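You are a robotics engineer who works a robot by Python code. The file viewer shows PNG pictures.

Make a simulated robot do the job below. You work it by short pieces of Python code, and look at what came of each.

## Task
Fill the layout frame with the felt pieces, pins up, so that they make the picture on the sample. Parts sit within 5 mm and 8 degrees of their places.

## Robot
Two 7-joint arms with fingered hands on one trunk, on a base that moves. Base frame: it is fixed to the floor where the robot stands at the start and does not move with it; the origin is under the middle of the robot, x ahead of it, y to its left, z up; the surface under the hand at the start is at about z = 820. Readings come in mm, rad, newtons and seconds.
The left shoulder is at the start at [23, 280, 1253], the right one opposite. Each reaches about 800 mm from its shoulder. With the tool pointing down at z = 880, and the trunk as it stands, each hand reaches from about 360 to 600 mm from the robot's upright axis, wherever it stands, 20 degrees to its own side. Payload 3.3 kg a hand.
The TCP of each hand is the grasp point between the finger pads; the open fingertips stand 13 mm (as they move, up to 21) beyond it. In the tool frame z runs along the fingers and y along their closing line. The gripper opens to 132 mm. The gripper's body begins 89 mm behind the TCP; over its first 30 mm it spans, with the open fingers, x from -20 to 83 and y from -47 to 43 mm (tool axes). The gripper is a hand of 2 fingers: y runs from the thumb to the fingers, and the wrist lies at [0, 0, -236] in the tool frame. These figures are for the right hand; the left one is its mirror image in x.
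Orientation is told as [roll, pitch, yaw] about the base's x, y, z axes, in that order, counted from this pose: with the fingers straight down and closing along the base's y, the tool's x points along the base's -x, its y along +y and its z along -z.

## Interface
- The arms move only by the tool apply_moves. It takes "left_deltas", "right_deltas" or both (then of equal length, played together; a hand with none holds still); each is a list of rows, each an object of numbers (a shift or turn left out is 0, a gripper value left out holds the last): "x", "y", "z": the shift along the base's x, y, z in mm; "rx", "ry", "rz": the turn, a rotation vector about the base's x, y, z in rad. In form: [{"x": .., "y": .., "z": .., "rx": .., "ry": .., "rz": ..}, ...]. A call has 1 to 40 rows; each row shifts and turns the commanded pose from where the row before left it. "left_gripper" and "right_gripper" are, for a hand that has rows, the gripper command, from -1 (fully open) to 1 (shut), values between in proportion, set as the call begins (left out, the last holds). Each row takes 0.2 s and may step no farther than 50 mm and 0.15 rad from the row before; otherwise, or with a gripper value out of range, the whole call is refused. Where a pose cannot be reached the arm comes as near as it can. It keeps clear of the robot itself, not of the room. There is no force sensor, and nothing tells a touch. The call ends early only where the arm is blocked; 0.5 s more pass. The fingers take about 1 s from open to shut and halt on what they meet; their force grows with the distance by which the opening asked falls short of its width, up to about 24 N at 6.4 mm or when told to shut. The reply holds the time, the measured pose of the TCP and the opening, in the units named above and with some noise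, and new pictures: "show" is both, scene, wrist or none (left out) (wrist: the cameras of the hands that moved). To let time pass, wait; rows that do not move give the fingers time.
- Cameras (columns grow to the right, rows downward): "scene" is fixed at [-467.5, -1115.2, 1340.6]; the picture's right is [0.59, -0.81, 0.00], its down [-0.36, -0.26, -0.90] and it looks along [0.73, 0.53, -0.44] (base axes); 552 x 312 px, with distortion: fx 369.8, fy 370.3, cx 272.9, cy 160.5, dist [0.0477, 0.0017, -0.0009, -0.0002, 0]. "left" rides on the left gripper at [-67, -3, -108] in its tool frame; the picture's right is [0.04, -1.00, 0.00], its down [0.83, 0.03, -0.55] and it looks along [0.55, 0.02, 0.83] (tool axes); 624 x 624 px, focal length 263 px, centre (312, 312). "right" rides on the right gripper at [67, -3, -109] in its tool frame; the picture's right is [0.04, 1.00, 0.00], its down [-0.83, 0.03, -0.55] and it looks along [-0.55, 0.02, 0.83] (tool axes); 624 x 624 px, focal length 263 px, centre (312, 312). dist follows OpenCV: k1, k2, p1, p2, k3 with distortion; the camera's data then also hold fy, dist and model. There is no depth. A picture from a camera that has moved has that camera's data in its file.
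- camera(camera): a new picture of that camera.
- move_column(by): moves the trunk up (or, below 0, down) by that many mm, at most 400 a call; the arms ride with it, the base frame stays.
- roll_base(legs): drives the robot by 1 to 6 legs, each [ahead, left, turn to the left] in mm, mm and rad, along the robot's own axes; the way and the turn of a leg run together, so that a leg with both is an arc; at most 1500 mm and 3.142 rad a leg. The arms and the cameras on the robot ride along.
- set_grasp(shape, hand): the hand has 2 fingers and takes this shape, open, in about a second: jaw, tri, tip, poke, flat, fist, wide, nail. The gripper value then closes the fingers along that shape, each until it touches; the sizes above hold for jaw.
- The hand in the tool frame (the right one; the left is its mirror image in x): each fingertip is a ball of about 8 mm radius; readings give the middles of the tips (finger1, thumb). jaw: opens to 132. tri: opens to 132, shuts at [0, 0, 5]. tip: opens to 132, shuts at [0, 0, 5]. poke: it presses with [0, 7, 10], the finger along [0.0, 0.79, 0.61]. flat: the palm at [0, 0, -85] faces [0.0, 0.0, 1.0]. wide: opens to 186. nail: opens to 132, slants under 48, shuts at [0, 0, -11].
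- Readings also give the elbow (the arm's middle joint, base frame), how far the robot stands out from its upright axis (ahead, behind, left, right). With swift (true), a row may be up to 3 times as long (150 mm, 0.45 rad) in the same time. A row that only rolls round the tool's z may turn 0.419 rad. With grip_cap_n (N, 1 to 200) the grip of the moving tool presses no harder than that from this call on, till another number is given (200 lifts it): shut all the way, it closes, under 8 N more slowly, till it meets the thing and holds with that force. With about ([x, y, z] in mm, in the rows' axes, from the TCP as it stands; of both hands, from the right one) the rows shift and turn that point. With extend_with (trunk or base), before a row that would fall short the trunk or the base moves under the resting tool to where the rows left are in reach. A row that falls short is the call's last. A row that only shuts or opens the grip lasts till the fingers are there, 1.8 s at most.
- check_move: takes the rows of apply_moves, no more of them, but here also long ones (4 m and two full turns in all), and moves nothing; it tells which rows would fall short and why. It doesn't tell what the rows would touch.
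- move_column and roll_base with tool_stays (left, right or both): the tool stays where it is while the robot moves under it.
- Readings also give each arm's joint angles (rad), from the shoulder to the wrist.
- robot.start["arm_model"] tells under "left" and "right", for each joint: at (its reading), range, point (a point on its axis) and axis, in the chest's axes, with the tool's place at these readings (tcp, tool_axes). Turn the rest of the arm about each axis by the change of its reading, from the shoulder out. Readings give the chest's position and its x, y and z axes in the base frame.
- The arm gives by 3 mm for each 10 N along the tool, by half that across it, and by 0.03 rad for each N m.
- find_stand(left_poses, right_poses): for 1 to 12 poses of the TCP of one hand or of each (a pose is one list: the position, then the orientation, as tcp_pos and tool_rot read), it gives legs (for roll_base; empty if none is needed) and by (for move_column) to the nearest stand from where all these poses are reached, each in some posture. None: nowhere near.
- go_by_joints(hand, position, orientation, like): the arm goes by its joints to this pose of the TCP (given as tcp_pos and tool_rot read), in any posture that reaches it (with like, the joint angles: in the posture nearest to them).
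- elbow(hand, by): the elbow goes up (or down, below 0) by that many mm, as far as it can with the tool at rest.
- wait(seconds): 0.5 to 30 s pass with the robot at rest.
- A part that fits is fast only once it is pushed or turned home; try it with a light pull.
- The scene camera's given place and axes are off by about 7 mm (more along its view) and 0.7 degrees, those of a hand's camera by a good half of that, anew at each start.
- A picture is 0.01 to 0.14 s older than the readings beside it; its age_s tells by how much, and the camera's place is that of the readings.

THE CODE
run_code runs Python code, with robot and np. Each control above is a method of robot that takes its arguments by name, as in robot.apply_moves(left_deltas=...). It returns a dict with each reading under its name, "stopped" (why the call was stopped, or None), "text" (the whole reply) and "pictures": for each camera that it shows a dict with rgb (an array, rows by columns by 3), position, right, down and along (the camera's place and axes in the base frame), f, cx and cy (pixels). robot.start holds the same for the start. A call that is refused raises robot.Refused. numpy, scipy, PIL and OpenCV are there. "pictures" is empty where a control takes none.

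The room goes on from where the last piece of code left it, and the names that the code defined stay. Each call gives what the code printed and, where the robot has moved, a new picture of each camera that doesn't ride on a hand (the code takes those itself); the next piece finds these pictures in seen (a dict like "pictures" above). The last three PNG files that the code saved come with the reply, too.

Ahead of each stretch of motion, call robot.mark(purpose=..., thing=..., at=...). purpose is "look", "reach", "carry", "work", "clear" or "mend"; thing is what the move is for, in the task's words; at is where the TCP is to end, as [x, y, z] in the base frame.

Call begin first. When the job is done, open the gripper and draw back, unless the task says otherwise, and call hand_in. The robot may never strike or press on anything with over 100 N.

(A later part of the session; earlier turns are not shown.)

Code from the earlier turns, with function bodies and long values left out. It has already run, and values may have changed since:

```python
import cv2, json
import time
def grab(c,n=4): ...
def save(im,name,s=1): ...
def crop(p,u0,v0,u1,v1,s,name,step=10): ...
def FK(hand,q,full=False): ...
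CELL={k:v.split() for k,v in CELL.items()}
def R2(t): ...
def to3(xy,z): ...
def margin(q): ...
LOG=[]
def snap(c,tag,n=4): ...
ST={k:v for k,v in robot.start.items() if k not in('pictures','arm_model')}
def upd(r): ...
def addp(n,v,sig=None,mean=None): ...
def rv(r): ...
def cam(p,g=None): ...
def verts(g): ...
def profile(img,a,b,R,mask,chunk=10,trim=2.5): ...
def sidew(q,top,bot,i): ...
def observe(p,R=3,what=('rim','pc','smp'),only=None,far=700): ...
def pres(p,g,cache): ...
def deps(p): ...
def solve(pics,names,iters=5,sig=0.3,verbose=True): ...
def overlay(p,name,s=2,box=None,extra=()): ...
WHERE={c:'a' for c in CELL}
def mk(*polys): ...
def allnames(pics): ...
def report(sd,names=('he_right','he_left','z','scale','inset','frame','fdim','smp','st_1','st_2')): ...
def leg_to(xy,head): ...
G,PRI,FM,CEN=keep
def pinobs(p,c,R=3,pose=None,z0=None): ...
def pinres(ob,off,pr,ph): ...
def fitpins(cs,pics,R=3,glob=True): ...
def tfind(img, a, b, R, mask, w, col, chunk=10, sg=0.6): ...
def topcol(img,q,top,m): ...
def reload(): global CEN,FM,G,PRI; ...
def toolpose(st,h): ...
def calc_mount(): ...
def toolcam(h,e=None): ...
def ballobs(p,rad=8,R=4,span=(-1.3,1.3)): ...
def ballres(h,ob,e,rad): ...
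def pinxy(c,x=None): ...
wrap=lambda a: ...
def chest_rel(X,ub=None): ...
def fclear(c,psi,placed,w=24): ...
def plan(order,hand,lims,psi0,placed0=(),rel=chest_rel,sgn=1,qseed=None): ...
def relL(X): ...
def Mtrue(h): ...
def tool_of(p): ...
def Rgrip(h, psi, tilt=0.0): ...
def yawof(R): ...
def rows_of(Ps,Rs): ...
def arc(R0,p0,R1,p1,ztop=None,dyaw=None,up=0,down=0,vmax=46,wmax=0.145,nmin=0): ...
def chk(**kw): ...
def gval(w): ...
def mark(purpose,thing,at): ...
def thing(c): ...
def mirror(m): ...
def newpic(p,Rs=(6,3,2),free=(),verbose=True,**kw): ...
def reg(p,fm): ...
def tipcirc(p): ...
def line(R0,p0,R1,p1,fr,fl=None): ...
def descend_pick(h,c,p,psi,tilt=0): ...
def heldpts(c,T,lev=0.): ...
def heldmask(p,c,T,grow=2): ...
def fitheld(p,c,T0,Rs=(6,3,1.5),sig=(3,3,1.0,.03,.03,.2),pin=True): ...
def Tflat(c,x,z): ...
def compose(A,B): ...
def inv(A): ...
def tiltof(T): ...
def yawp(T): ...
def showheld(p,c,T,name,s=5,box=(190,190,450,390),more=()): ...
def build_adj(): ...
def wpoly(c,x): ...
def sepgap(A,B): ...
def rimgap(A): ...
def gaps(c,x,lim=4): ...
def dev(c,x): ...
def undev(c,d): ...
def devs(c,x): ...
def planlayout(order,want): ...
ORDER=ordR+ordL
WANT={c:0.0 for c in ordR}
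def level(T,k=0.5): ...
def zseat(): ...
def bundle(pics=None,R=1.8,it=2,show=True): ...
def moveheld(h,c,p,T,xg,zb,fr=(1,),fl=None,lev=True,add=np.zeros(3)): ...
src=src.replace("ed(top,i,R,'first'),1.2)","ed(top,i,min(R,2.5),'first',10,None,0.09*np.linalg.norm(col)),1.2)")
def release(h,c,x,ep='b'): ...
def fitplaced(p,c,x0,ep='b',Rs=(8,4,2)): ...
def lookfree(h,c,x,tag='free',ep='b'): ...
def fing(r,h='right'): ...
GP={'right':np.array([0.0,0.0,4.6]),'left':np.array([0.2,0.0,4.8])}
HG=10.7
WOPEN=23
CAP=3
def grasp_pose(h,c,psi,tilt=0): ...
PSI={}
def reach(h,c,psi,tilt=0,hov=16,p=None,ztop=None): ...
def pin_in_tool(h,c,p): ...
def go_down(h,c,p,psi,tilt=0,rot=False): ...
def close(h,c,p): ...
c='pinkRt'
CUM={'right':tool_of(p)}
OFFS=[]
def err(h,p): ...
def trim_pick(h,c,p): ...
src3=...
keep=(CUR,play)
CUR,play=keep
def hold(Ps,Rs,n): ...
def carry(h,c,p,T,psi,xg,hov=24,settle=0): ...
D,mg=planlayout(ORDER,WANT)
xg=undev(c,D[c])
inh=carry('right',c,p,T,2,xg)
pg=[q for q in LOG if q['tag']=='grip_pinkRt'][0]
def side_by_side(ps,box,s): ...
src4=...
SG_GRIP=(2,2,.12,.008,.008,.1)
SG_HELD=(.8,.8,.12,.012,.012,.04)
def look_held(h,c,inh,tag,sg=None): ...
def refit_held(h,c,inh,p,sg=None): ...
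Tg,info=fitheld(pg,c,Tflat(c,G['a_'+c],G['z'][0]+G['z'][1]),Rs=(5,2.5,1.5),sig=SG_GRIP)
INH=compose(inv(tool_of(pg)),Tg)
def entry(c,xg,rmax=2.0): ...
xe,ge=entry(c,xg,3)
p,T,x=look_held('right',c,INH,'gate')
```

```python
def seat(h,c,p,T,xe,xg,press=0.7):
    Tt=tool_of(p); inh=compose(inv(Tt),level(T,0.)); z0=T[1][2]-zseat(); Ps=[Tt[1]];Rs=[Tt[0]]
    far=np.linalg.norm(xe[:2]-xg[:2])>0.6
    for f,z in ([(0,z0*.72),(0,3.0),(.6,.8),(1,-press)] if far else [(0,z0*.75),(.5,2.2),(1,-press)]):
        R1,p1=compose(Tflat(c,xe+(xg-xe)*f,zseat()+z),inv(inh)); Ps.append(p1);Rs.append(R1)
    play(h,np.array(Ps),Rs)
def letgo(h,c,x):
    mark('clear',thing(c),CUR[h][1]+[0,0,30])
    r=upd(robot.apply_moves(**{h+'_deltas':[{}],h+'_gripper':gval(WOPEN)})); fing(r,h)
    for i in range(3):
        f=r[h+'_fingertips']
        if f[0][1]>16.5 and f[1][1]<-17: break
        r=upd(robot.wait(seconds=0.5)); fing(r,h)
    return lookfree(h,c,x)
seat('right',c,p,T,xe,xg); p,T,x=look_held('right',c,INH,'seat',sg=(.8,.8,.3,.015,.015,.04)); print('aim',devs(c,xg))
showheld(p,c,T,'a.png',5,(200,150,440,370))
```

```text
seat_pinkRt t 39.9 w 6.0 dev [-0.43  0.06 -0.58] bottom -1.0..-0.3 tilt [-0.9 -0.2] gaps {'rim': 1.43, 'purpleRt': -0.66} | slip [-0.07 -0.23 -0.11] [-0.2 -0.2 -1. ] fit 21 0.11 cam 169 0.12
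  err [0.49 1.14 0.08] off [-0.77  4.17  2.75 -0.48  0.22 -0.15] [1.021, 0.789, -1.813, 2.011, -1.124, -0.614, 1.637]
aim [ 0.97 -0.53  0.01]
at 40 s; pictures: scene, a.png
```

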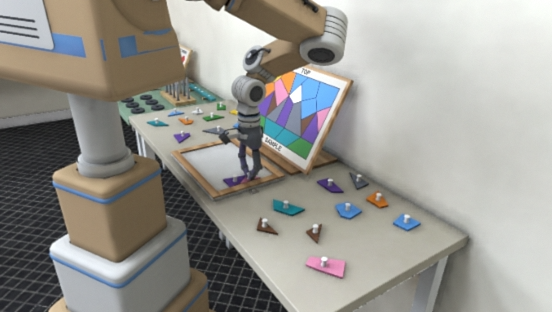

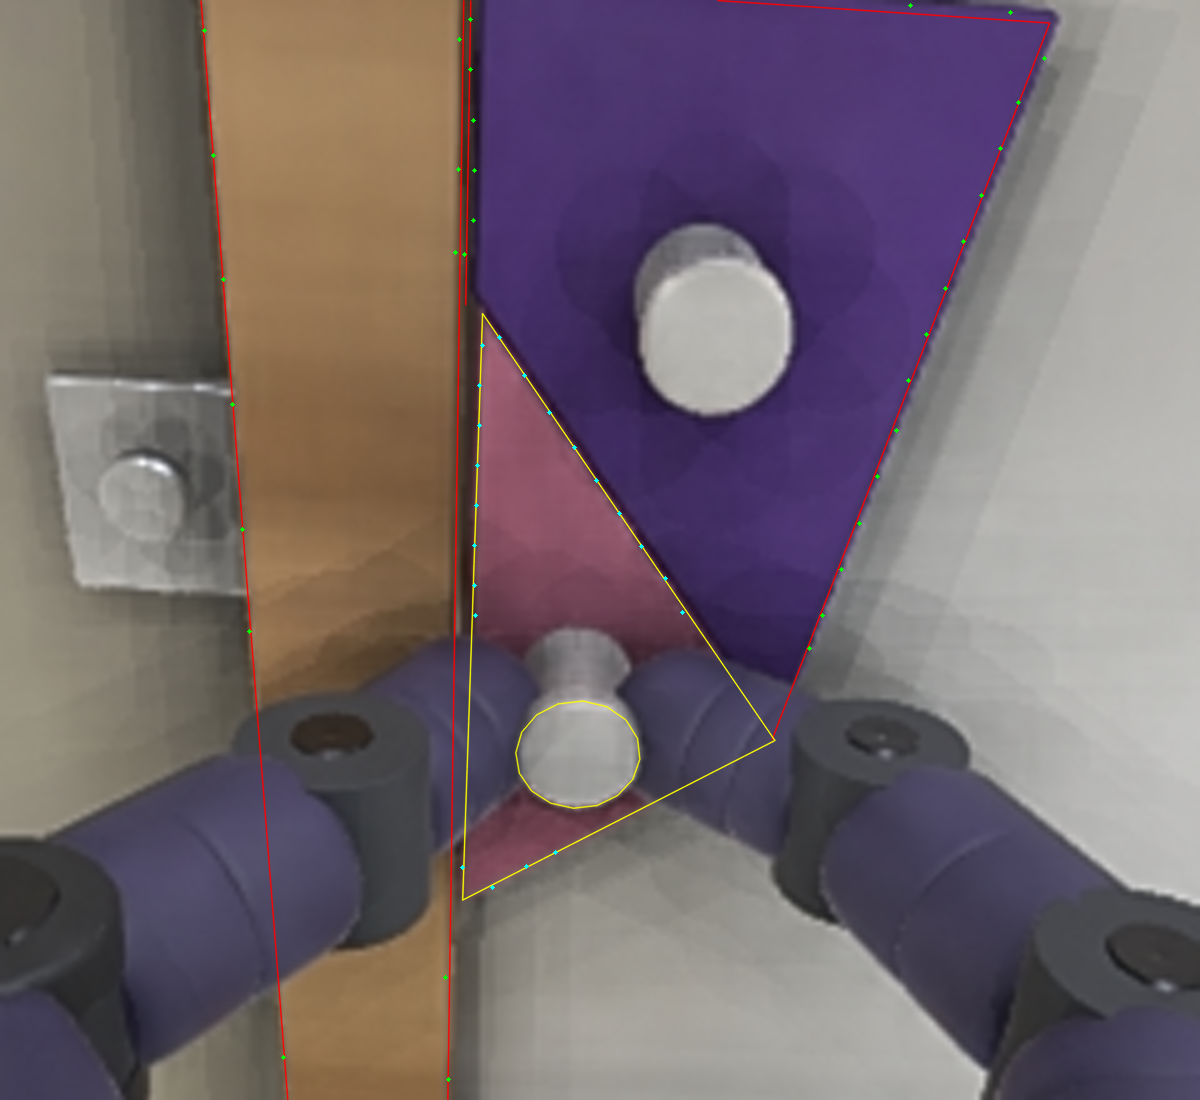

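```python
src=src.replace("""        else:
            d=peak(ds,np.linalg.norm(gaussian_filter1d""","""        elif which=='first':
            ci=pr[2:9].mean(0); dv=np.linalg.norm(pr-ci,axis=1)/(np.linalg.norm(ci)+25); k=np.nonzero((dv>0.2)&(np.arange(len(dv))>6))[0]; d=None
            if len(k):
                g=np.linalg.norm(gaussian_filter1d(pr,1.5,axis=0,order=1,mode='nearest'),axis=1)*4; d=peak(ds-ds[k[0]],g,1.3,'near',minv*.6)
                if d is not None:
                    d+=ds[k[0]]
                    if abs(d)>R: d=None
        else:
            d=peak(ds,np.linalg.norm(gaussian_filter1d""")
reload()
def placed(): return [k for k,e in WHERE.items() if e=='b']
def near(c,x,lim=8): A=wpoly(c,x); return [o for o in placed() if o!=c and sepgap(A,wpoly(o,G['b_'+o]))<lim]
def refit_placed(p,cs,sg=(1.,1.,.02)):
    old={k:G['b_'+k].copy() for k in cs}
    for k in cs: PRI['b_'+k]=(old[k].copy(),np.array(sg))
    for R in (2.5,2.5,1.5): observe(p,R); solve([p],['n_%d'%p['id']]+['b_'+k for k in cs],2,verbose=False)
    mv={k:devs(k,G['b_'+k]).tolist() for k in cs if np.linalg.norm((G['b_'+k]-old[k])*[1,1,30])>.3}
    if mv: print('  moved',mv)
def lookfree(h,c,x,tag='free'):
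    WHERE[c]=None; p=snap(h,tag+'_'+c); reg(p,'narrow'); p['heldmask']=heldmask(p,c,Tflat(c,x,zseat()),7); newpic(p,(5,3,1.5),verbose=False)
    x,T,info=fitplaced(p,c,x,Rs=(5,3,2)); WHERE[c]='b'; p['where'][c]='b'; addp('b_'+c,x,[1.5,1.5,.05]); p['heldmask']=None; p['T']=T
    refit_placed(p,placed()); x2=G['b_'+c]; r=pres(p,G,{})
    print(tag,'t',ST['time_s'],'w',ST[h+'_width'],'dev',devs(c,x),devs(c,x2),'gaps',gaps(c,x2),'fit',info['n'],info['med'],'cam',len(r),round(float(np.median(np.abs(r))),2)); return p,x2
refit_placed(p,placed())
p,x=letgo('right',c,x); overlay(p,'a.png',4,(190,100,490,370))
```

```text
moved {'purpleRt': [-0.01, 0.03, -0.41]}
  t 41.2 w 32.8 [[0.7, 23.3, 4.8], [-0.1, -24.5, 3.4]]
  moved {'purpleRt': [-0.4, -0.33, -0.31]}
free t 41.2 w 32.8 dev [-0.66 -0.37 -0.35] [-0.86 -0.19 -0.28] gaps {'rim': 2.03, 'purpleRt': 0.71} fit 26 0.22 cam 202 0.14
at 42 s; pictures: scene, a.png
```

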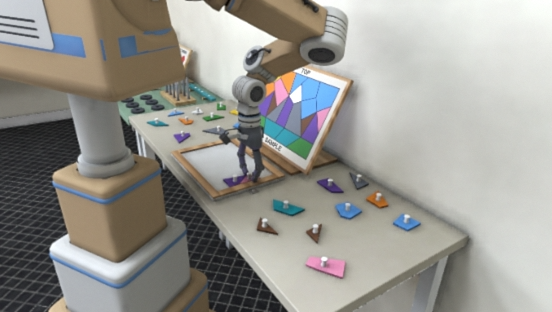

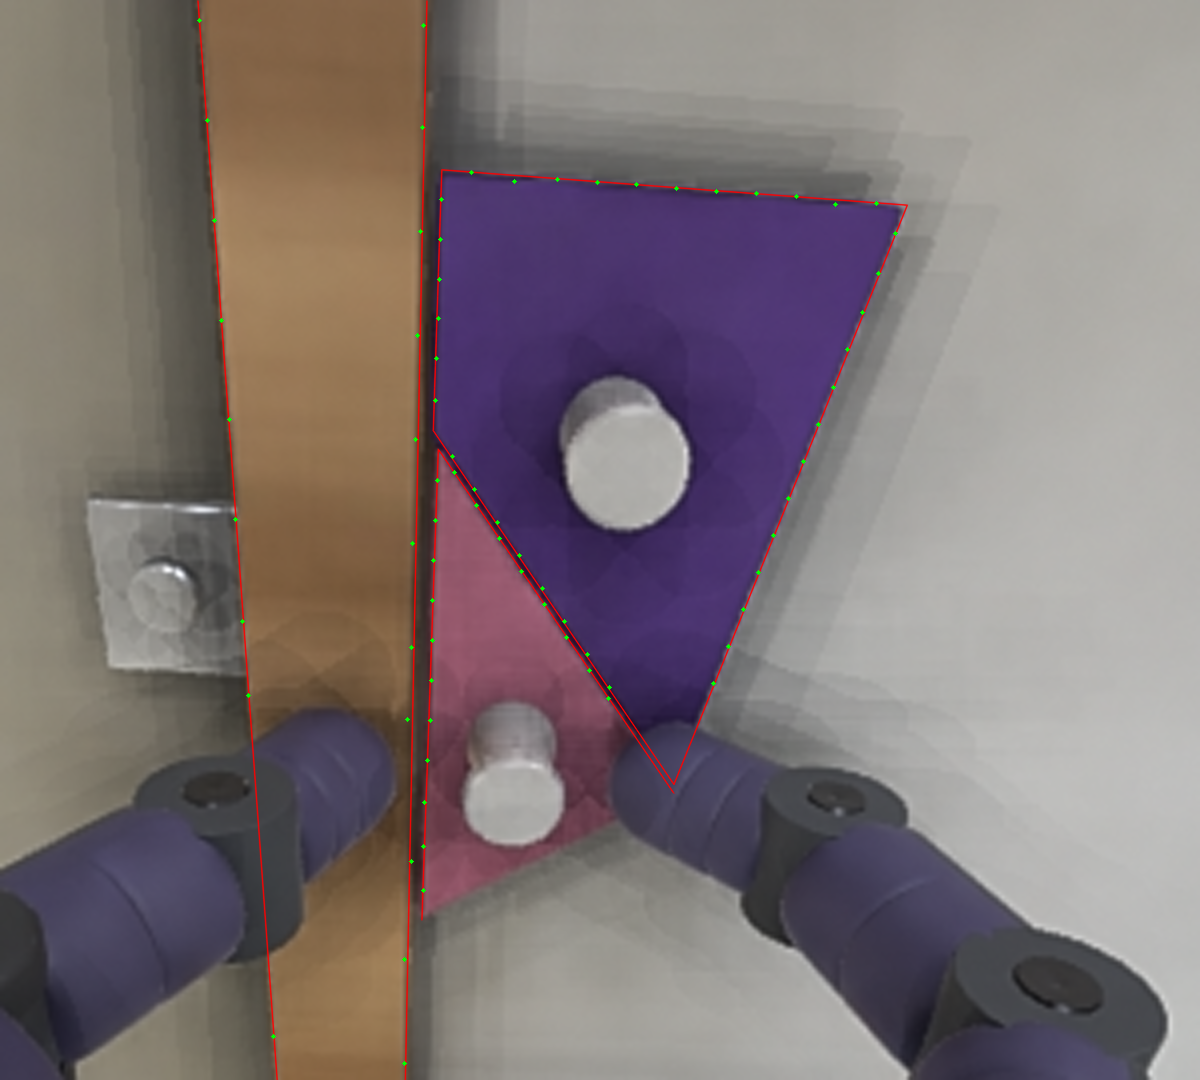

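```python
src7=r'''
def off_at(h,pos):
    L=[o for o in OFFS if o[0]==h and o[1].split('_')[0] in('pre','down','hover','gate')]
    if not L: return None
    w=np.array([1/(40**2+((o[2][:2]-pos[:2])**2).sum())**2*(0.6+0.4*i/len(L)) for i,o in enumerate(L)]); return (np.array([o[3] for o in L])*w[:,None]).sum(0)/w.sum()
def aimed(h,R0,p0,R1,p1):
    o=off_at(h,p1)
    if o is None: return R1,p1
    Rs=rv(np.radians(o[3:]))@CUM[h][0]
    return R1@Rs.T@R0,p1+(p0-CUM[h][1]-o[:3])
def reach(h,c,psi,tilt=0,hov=18,p=None,ztop=None):
    R0,p0=CUR[h] if p is None else tool_of(p); R1,p1=grasp_pose(h,c,psi,tilt); mark('reach',thing(c),p1); Rt,pt=R1,p1+[0,0,hov]
    R1,p1=aimed(h,R0,p0,Rt,pt)
    Ps,Rs=arc(R0,p0,R1,p1,ztop=ztop or max(p0[2],850)+50,dyaw=np.radians(psi-PSI[h]),up=26 if p0[2]<870 else 0,down=24); play(h,Ps,Rs,gval(WOPEN) if ST[h+'_width']>60 else None); PSI[h]=psi; CUR[h]=(Rt,pt)
    p=snap(h,'pre_'+c); reg(p,'narrow'); old=pinxy(c); PRI['a_'+c]=(G['a_'+c].copy(),np.array([2,2,.06]))
    newpic(p,(8,4),free=['a_'+c],verbose=False); newpic(p,(2.5,1.5),free=['a_'+c],verbose=False); fitpins([c],[p],4,False); f=fitpins([c],[p],2,False)
    r=pres(p,G,{}); print('pre t',ST['time_s'],'pin moved',np.round(pinxy(c)-old,2),f,'cam',len(r),round(float(np.median(np.abs(r))),2)); err(h,p); return p
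def go_down(h,c,p,psi,tilt=0):
    R0,p0=tool_of(p); p1=np.r_[pinxy(c),G['z'][0]+G['z'][1]+HG-0.7]-R0@GP[h]
    Ps,Rs=line(R0,p0,R0,p1,[.35,.7,.92,1],[.65,1,1,1]); play(h,Ps,Rs)
    p=snap(h,'down_'+c); reg(p,'narrow'); newpic(p,(5,2.5,1.5),free=['a_'+c],verbose=False); fitpins([c],[p],2,False)
    o=pin_in_tool(h,c,p); print('down t',ST['time_s'],'pin off the grip point',np.round(o,2)); err(h,p); return p,o
def close(h,c,p):
    r=upd(robot.apply_moves(**{h+'_deltas':[{}],h+'_gripper':1},grip_cap_n=CAP)); fing(r,h)
    if r[h+'_width']>9.5: r=upd(robot.wait(seconds=0.5)); fing(r,h)
    WHERE[c]=None; p=snap(h,'grip_'+c); reg(p,'closed'); T0=Tflat(c,G['a_'+c],G['z'][0]+G['z'][1]); p['heldmask']=heldmask(p,c,T0,8); newpic(p,(5,2.5,1.5),verbose=False)
    T,info=fitheld(p,c,T0,Rs=(5,2.5,1.5),sig=SG_GRIP); p['T']=T; p['held']=c
    print('grip: shift',np.round(info['dx'][:3],2),np.round(np.degrees(info['dx'][3:]),1),'in hand',np.round(compose(inv(tool_of(p)),T)[1],2),info['edges'],info['med']); return p,T
def pick(h,c,psi,tilt=0,p=None,**kw):
    p=reach(h,c,psi,tilt,p=p,**kw); p,o=go_down(h,c,p,psi,tilt)
    if abs(o[0])>1.15 or abs(o[1])>2.2 or abs(o[2])>1.6: p,o=trim_pick(h,c,p)
    if abs(o[0])>1.4 or abs(o[1])>2.5 or abs(o[2])>2: overlay(p,'g.png',5,(200,170,440,370),tipcirc(p)); raise RuntimeError('off the pin')
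    p,T=close(h,c,p); showheld(p,c,T,'g.png',4,(200,170,440,370)); return p,T
def carry(h,c,p,T,psi,xg,hov=24):
    Tt=tool_of(p); inh=compose(inv(Tt),T); Rt,pt=compose(Tflat(c,xg,zseat()+hov),inv(compose(inv(Tt),level(T,0.))))
    mark('carry',thing(c),pt-[0,0,hov]); R1,p1=aimed(h,*Tt,Rt,pt)
    Ps,Rs=arc(*Tt,R1,p1,ztop=p1[2]+28,dyaw=np.radians(psi-PSI[h]),up=30,down=14); play(h,Ps,Rs); PSI[h]=psi; CUR[h]=(Rt,pt); return inh
def to_gate(h,c,p,T,psi,zg=7.0,rmax=2.5):
    global XG,XE,INH
    D,mg=planlayout(ORDER,WANT); XG=undev(c,D[c]); XE,ge=entry(c,XG,rmax); print('aim',devs(c,XG),gaps(c,XG),'entry',devs(c,XE),ge)
    INH=carry(h,c,p,T,psi,XE); p,T,x=look_held(h,c,INH,'hover')
    moveheld(h,c,p,T,XE,zg,(.35,.7,.92,1),(.6,1,1,1),lev=False); p,T,x=look_held(h,c,INH,'gate')
    showheld(p,c,T,'h.png',4,(160,130,480,390)); return p,T,x
'''
exec(src7)
c='brownRt'; p,T=pick('right',c,80,p=p)
```

```text
pre t 45.5 pin moved [-2.15 -0.14] {'brownRt': ([-1.1, 0.7], 22, 0.26)} cam 123 0.19
  err [-4.72 -1.97  2.54] off [-4.28  0.09  4.13 -0.2  -0.05 -0.18] [0.86, 1.653, -1.991, 1.948, -0.459, -0.29, -0.77]
down t 46.8 pin off the grip point [ 2.2   0.41 -0.22]
  err [3.55 1.4  0.48] off [-0.74  1.49  4.61 -0.03  0.17 -0.25] [0.833, 1.576, -2.011, 1.878, -0.41, -0.278, -0.754]
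trim t 47.3 pin off the grip point [1.96 0.58 1.35]
  err [0.24 1.1  1.35] off [-0.5   2.59  5.96  0.12  0.25 -0.19] [0.831, 1.58, -2.012, 1.876, -0.407, -0.272, -0.757]
Traceback (most recent call last):
  File "code56", line 47, in <module>
    c='brownRt'; p,T=pick('right',c,80,p=p)
                     ~~~~^^^^^^^^^^^^^^^^^^
RuntimeError: off the pin
at 47 s; pictures: scene, g.png
```

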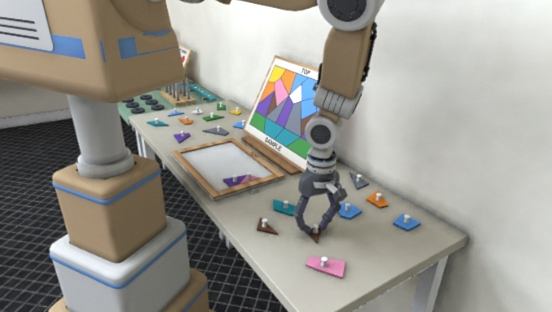

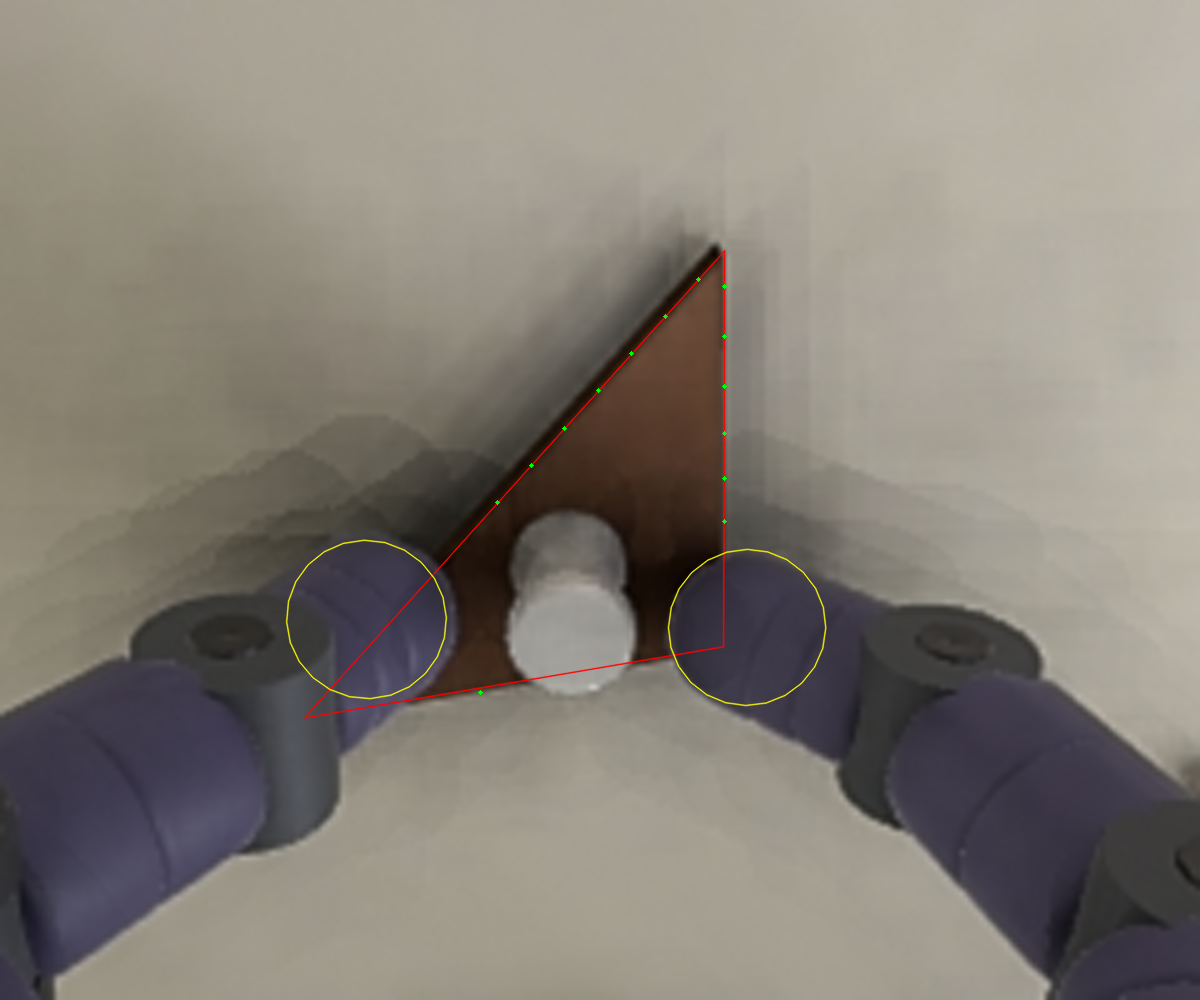

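```python
for q in LOG[-3:]:
    print(q['tag'],G['n_%d'%q['id']],q['st']['right_tcp_pos'],np.round(tool_of(q)[1],1),{k:sum(len(o[3]) for o in q['obs'] if o[0][0]=='pc' and o[0][1]==k) for k in CELL if any(o[0][0]=='pc' and o[0][1]==k for o in q['obs'])})
overlay(LOG[-3],'a.png',2);overlay(LOG[-1],'b.png',2)
```

```text
pre_brownRt [-0.967 -0.773  0.924 -0.     0.001  0.001] [144.6, -805.8, 858.2] [ 143.4 -810.9  859.4] {'tealBL': 16, 'grayLf': 23, 'purpleC': 3, 'brownRt': 15, 'pinkLf': 30, 'blueTop': 18, 'orangeTop': 18}
down_brownRt [-0.192 -1.282  0.315  0.002  0.     0.   ] [147.4, -804.6, 840.1] [ 149.6 -807.7  838.6] {'tealBL': 27, 'grayLf': 24, 'purpleC': 7, 'brownRt': 14, 'pinkLf': 7, 'blueTop': 20, 'orangeTop': 8}
trim_brownRt [ 0.009 -1.49   1.202 -0.001  0.002  0.001] [147.2, -804.7, 840.6] [ 148.3 -808.3  840.2] {'tealBL': 27, 'grayLf': 25, 'purpleC': 7, 'brownRt': 14, 'pinkLf': 31, 'blueTop': 20, 'orangeTop': 9}
at 47 s; pictures: a.png, b.png
```

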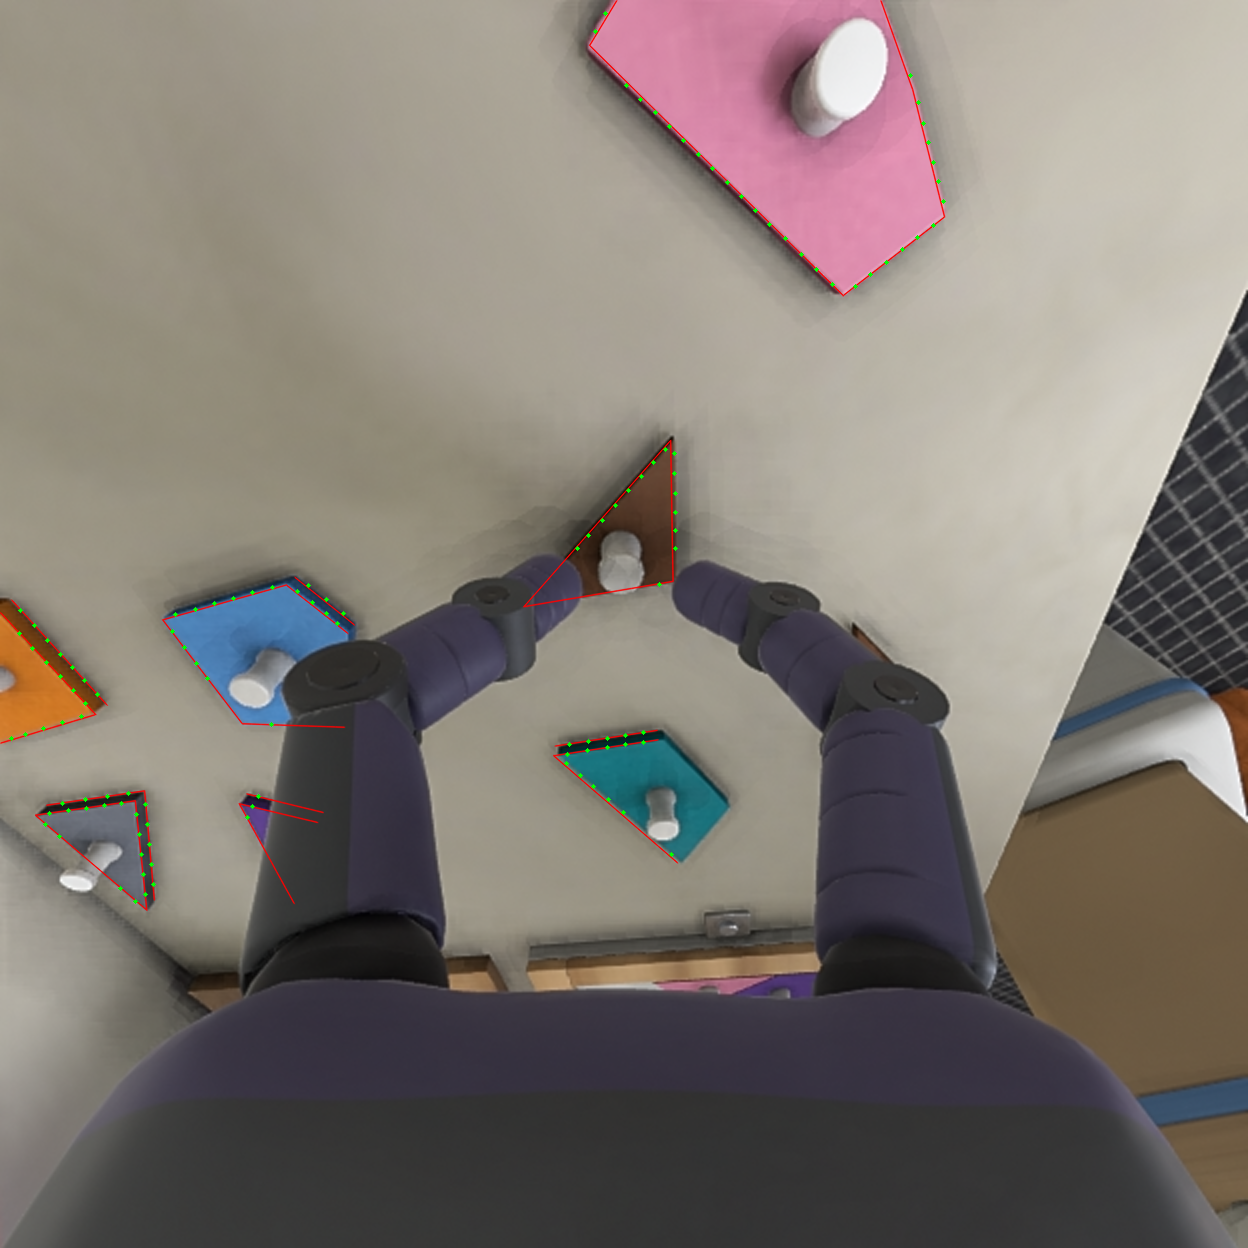

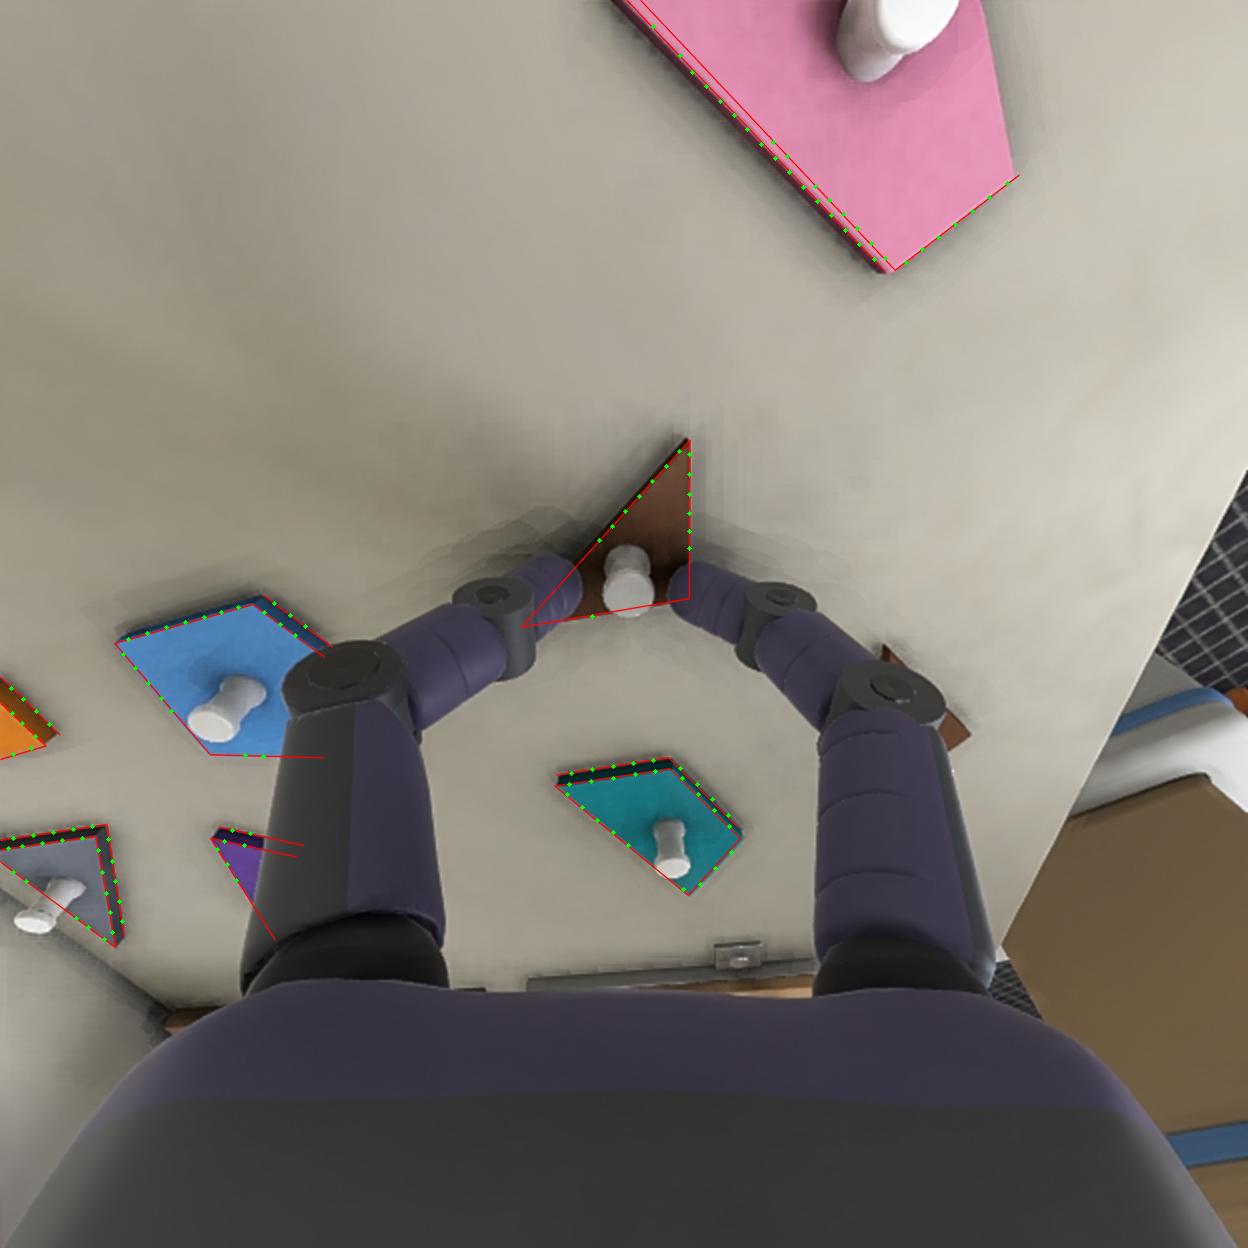

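```python
SD={}
def bundle(R=1.8,it=2,show=True,fresh=None):
    pics=[q for q in LOG if q.get('obs') and not q.get('skip')]
    for q in pics:   # placed pieces may have been nudged since: leave them out here
        if any(e=='b' for e in q['where'].values()):
            q['obs']=[o for o in q['obs'] if not(o[0][0]=='pc' and o[0][2]=='b')]; q.pop('pk',None)
    for n in G:
        if n[:2]=='a_': PRI[n]=(G[n].copy(),np.array([5,5,.15]))
    rel={k:dev(k,G['b_'+k]) for k in placed()}
    sd=solve(pics,allnames(pics),it,verbose=False)
    for q in (pics if fresh is None else fresh):
        if not any(e=='b' for e in q['where'].values()) or fresh is not None:
            observe(q,R); q['obs']=[o for o in q['obs'] if not(o[0][0]=='pc' and o[0][2]=='b')]
    sd=solve(pics,allnames(pics),it,verbose=False); SD.update(sd)
    for k in rel: G['b_'+k]=undev(k,rel[k])
    if show: report(sd,('he_right','he_left','z','scale','inset','frame','fdim'))
    return sd
def newpic(p,Rs=(6,3,2),free=(),verbose=True,**kw):
    loose=[k for k,e in p['where'].items() if e=='a' and 'a_'+k not in free]
    for k in loose:
        s=SD.get('a_'+k,np.array([2,2,.05])); PRI['a_'+k]=(G['a_'+k].copy(),np.r_[np.sqrt(np.maximum(s[:2]**2-.4**2,.12**2)),max(s[2],.002)])
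    old={k:G['a_'+k].copy() for k in loose}
    for R in Rs:
        observe(p,R,**kw); d=deps(p); sd=solve([p],['n_%d'%p['id']]+list(free)+['a_'+k for k in loose if 'a_'+k in d],2,verbose=verbose and R==Rs[-1])
    return sd
for q in LOG:
    if q['tag'].startswith('wait') or q['tag'].startswith('down2'): q['skip']=True
last=LOG[-3:]
for q in last:
    PRI['a_pinkLf']=(G['a_pinkLf'].copy(),np.array([3,3,.1])); newpic(q,(6,3,1.5),free=['a_pinkLf','a_brownRt']) if False else None
SD['a_pinkLf']=np.array([3,3,.1])
for q in last: newpic(q,(5,3,1.5),free=['a_'+c])
t0=time.time(); bundle(fresh=last); print(time.time()-t0)
print(fitpins([k for k in CELL if WHERE[k]=='a'],LOG,2),G['pr'],G['ph'])
for q in last: print(q['tag'],G['n_%d'%q['id']],np.round(tool_of(q)[1],1),np.round(pin_in_tool('right',c,q),2),round(float(np.median(np.abs(pres(q,G,{})))),2),q['st']['right_fingertips'])
print({k:np.round(v,1).tolist() for k,v in verts(G).items()})
overlay(LOG[-1],'b.png',2)
```

```text
fit [(31, 136, 0.06)]
fit [(32, 155, 0.06)]
fit [(33, 153, 0.06)]
he_right [-0.85   1.727 -2.701  0.005  0.005 -0.003] +- [0.19  0.262 0.396 0.    0.    0.001]
he_left [ 2.358  2.051 -3.583 -0.006 -0.004  0.002] +- [0.377 0.377 0.501 0.001 0.001 0.001]
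z [818.402   5.186   8.095  13.204] +- [0.505 0.02  0.075 0.063]
scale [0.998 0.997] +- [0.002 0.002]
inset [0.514] +- [0.04]
frame [ 265.387 -427.191   -1.94 ] +- [0.361 0.353 0.001]
fdim [272.042 181.938  21.718] +- [0.18  0.119 0.027]
11.261247158050537
{'tealBL': ([-0.9, -2.0], 262, 0.17), 'tealBR': ([-2.4, -1.1], 92, 0.14), 'purpleLf': ([-5.3, -2.4], 114, 0.15), 'brownLf': ([-1.0, -0.4], 22, 0.23), 'grayLf': ([-0.5, 0.2], 205, 0.26), 'purpleC': ([0.0, 2.0], 147, 0.16), 'grayC': ([-4.7, 4.5], 114, 0.15), 'brownRt': ([-1.5, 0.0], 149, 0.31), 'orangeLf': ([1.4, 3.3], 64, 0.19), 'pinkLf': ([-6.6, -2.2], 9, 0.99), 'blueMid': ([-1.0, 0.1], 130, 0.24), 'blueTR': ([-2.4, -4.0], 185, 0.3), 'blueTop': ([-2.3, 0.9], 240, 0.25), 'blueTri': ([-0.5, 0.0], 56, 0.21), 'orangeTop': ([-4.1, 1.1], 123, 0.23), 'yellow': ([4.4, -2.3], 22, 0.37)} [5.542 6.076] [17.115]
pre_brownRt [ 0.685  0.551 -0.729  0.     0.    -0.   ] [ 144.7 -809.5  857.6] [-1.68 -1.87 18.71] 0.06 [[-0.1, 19.6, 4.9], [0.0, -20.1, 4.4]]
down_brownRt [-0.89  -0.597  0.185  0.001  0.    -0.   ] [ 148.4 -806.9  838.4] [ 2.56 -0.01 -0.52] 0.06 [[0.2, 19.1, 4.6], [0.0, -20.1, 4.4]]
trim_brownRt [ 0.384 -0.39   0.021 -0.001 -0.    -0.   ] [ 148.3 -807.   838.9] [ 2.35 -0.08 -0.01] 0.07 [[0.2, 18.6, 5.5], [0.0, -20.1, 4.4]]
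{'BL': [0.0, 0.0], 'BR': [270.0, 0.0], 'TR': [270.0, 180.0], 'TL': [0.0, 180.0], 'b1': [80.1, 0.0], 'b2': [132.0, 0.0], 'b3': [185.7, 0.0], 'h0': [0.0, 39.9], 'h1': [57.6, 39.9], 'h2': [108.1, 39.9], 'h3': [150.0, 39.9], 'h4': [220.6, 39.9], 'h5': [270.0, 39.9], 'l1': [0.0, 61.7], 'l2': [0.0, 129.9], 'r1': [270.0, 65.8], 'r2': [270.0, 137.3], 't1': [54.3, 180.0], 't2': [101.9, 180.0], 't3': [153.9, 180.0], 't4': [200.2, 180.0], 's1': [30.1, 135.7], 's2': [48.0, 153.8], 'pL': [46.1, 116.8], 'vL': [84.8, 79.4], 'wL': [112.8, 120.0], 'wT': [140.0, 160.1], 'wR': [167.0, 119.9], 'wB': [143.1, 106.0], 'vR': [195.2, 77.9], 'pR': [234.1, 111.7], 'k': [210.1, 141.9]}
at 47 s; pictures: b.png
```

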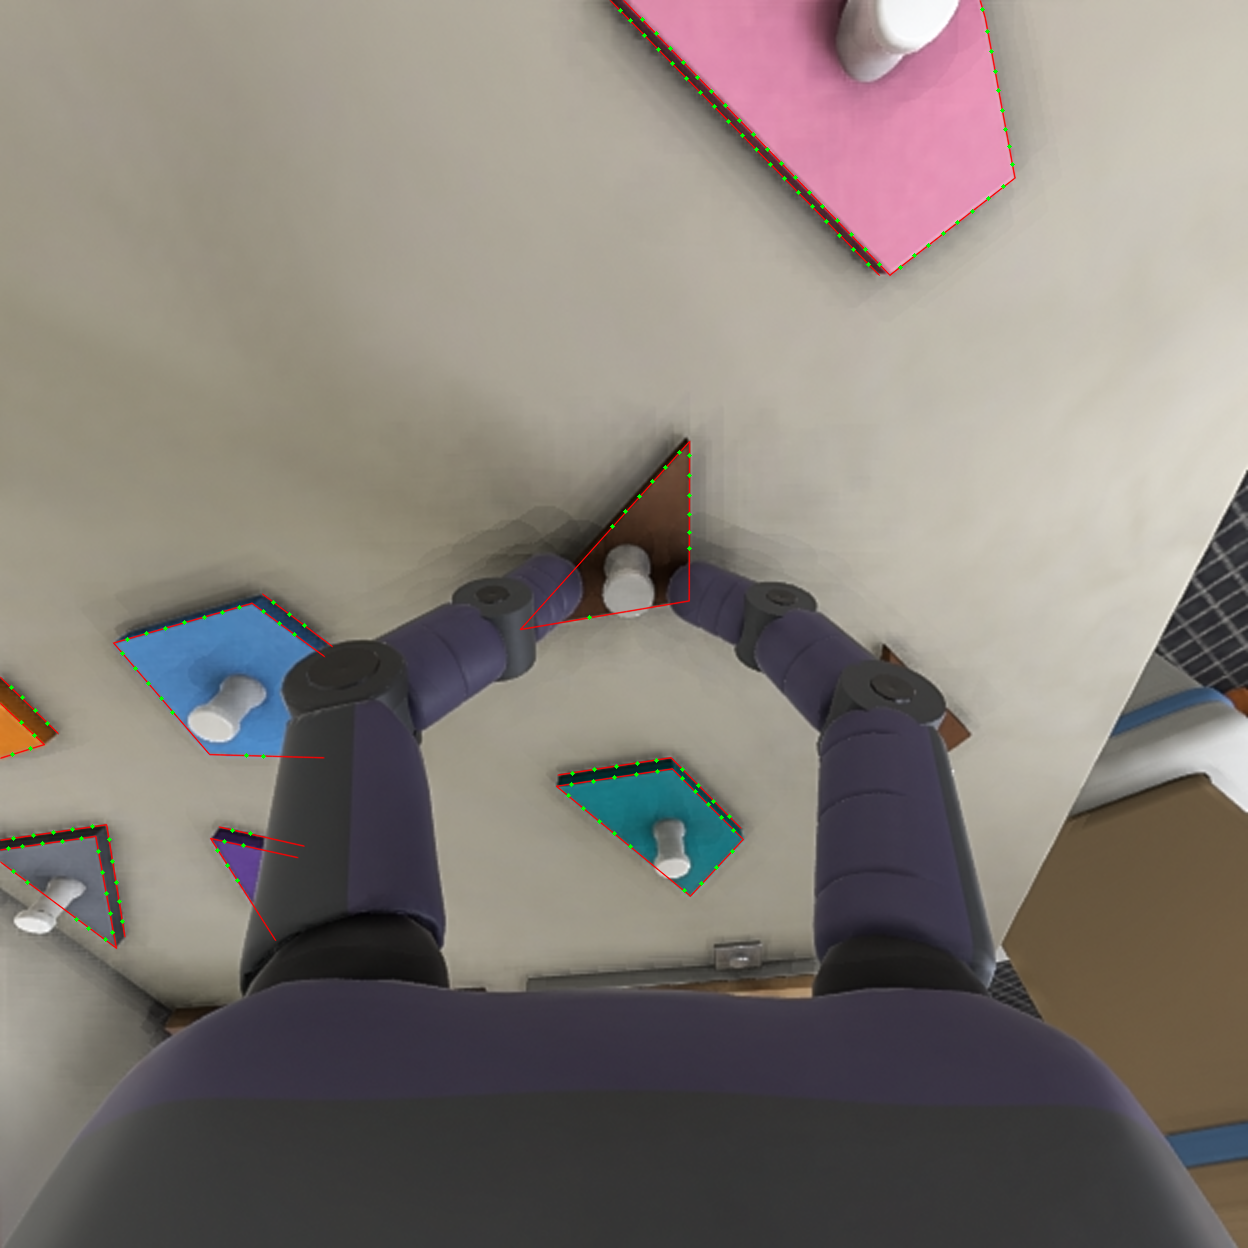

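```python
OFFS[:]=OFFS[:-3]
r=upd(robot.wait(seconds=0.5))
p=snap('right','trim_'+c); reg(p,'narrow'); newpic(p,(5,2.5,1.5),free=['a_'+c],verbose=False)
o=pin_in_tool('right',c,p); print(np.round(o,2),tool_of(p)[1],p['age_s'],[q['age_s'] for q in LOG[-8:]]); err('right',p)
```

```text
[2.26 0.23 0.14] [ 148.24  -807.126  839.027] 0.035 [0.02, 0.045, 0.047, 0.016, 0.022, 0.04, 0.024, 0.035]
  err [0.17 2.23 0.19] off [-0.56  3.72  4.8   0.19  0.13 -0.27] [0.831, 1.581, -2.011, 1.878, -0.407, -0.271, -0.759]
at 48 s; pictures: scene
```

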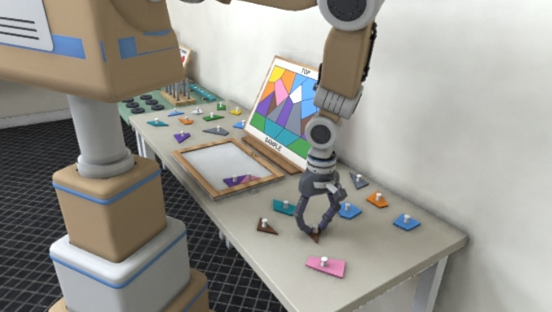

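```python
def trim_pick(h,c,p,k=1.0):
    R0,p0=tool_of(p); p1=np.r_[pinxy(c),G['z'][0]+G['z'][1]+HG]-R0@GP[h]; p1=p0+k*(p1-p0)
    Ps,Rs=line(R0,p0,R0,p1,[.5,1,1]); print('  cmd',np.round(p1-p0,2)); play(h,Ps,Rs)
    p=snap(h,'trim_'+c); reg(p,'narrow'); newpic(p,(4,2.5,1.5),free=['a_'+c],verbose=False)
    o=pin_in_tool(h,c,p); print('trim t',ST['time_s'],'pin off the grip point',np.round(o,2)); err(h,p); return p,o
p,o=trim_pick('right',c,p,.85); print(ST['right_fingertips'],ST['chest position'],ST['chest axes'])
for q in LOG[-5:]:
    st=q['st']; t,R=FK('right',st['right_joint angles']); A=np.array(st['chest axes']).T
    print(np.round(t,1),np.round(A@t+st['chest position'],1),np.round(tool_of(q)[1],1),st['chest position'],st['chest axes'][2])
```

```text
cmd [-1.16 -1.54 -0.12]
trim t 48.9 pin off the grip point [-1.12 -1.33 -2.74]
  err [-1.24 -2.13 -2.76] off [-1.8   1.6   2.05 -0.12 -0.04 -0.26] [0.822, 1.58, -2.019, 1.871, -0.386, -0.272, -0.764]
[[-0.2, 20.7, 6.3], [0.0, -20.1, 4.4]] [-31.3, -307.2, 1351.7] [[0.9883, 0.1526, -0.0045], [-0.1526, 0.9883, 0.0004], [0.0045, 0.0003, 1.0]]
[  95.2 -520.1 -490.3] [ 140.7 -807.   860.6] [ 144.7 -809.5  857.6] [-30.6, -307.4, 1351.6] [0.0045, 0.0002, 1.0]
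[ 100.5 -518.4 -509.9] [ 144.8 -803.8  841. ] [ 148.4 -806.9  838.4] [-31.4, -306.4, 1351.2] [0.0042, 0.0008, 1.0]
[  99.  -519.5 -509.6] [ 144.8 -804.1  841.6] [ 148.3 -807.   838.9] [-30.2, -305.2, 1351.3] [0.0042, 0.0012, 1.0]
[  99.2 -518.7 -509.2] [ 145.  -803.3  842. ] [ 148.2 -807.1  839. ] [-30.1, -305.2, 1351.3] [0.0042, 0.0012, 1.0]
[  97.1 -521.2 -511.1] [ 141.9 -807.6  840. ] [ 145.8 -810.8  836.2] [-31.3, -307.2, 1351.7] [0.0045, 0.0003, 1.0]
at 49 s; pictures: scene
```

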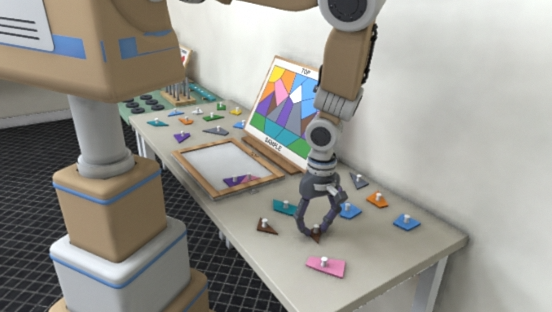

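```python
save(np.concatenate([side_by_side([LOG[-5],LOG[-4]],(235,210,385,335),5),side_by_side([LOG[-2],LOG[-1]],(235,210,385,335),5)],0)*1.25,'a.png')
ps=grab('scene',24); crop(ps,288,195,342,250,20,'b.png',5)
print(G['a_'+c],[ (q['tag'],q['st']['chest position'][1],q['st']['chest axes'][2][1],q['st']['right_fingertips']) for q in LOG if q['cam']=='right' and q['id']>6 and q['tag'].split('_')[0] in('pre','down','down3','trim','grip')])
```

```text
[ 148.381 -811.823   -1.001] [('pre_purpleRt', -307.1, 0.0, [[0.2, 20.2, 5.1], [0.5, -21.0, 4.3]]), ('down_purpleRt', -306.7, 0.0002, [[0.2, 20.2, 5.1], [0.5, -21.0, 4.3]]), ('down3_purpleRt', -305.1, 0.0005, [[0.4, 19.0, 3.9], [-0.9, -21.9, 4.2]]), ('grip_purpleRt', -304.9, 0.0006, [[0.7, 13.7, 5.4], [0.7, -13.8, 3.9]]), ('pre_pinkRt', -306.7, 0.0006, [[-0.2, 19.2, 5.3], [0.3, -19.9, 6.0]]), ('down_pinkRt', -306.6, 0.0006, [[-0.2, 19.2, 5.3], [0.3, -19.9, 6.0]]), ('trim_pinkRt', -306.6, 0.0006, [[-0.2, 19.2, 5.3], [0.3, -19.9, 6.0]]), ('grip_pinkRt', -306.6, 0.0006, [[0.8, 12.1, 5.0], [-0.1, -10.4, 4.7]]), ('pre_brownRt', -307.4, 0.0002, [[-0.1, 19.6, 4.9], [0.0, -20.1, 4.4]]), ('down_brownRt', -306.4, 0.0008, [[0.2, 19.1, 4.6], [0.0, -20.1, 4.4]]), ('trim_brownRt', -305.2, 0.0012, [[0.2, 18.6, 5.5], [0.0, -20.1, 4.4]]), ('trim_brownRt', -305.2, 0.0012, [[0.2, 18.6, 5.5], [0.0, -20.1, 4.4]]), ('trim_brownRt', -307.2, 0.0003, [[-0.2, 20.7, 6.3], [0.0, -20.1, 4.4]])]
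at 49 s; pictures: a.png, b.png
```

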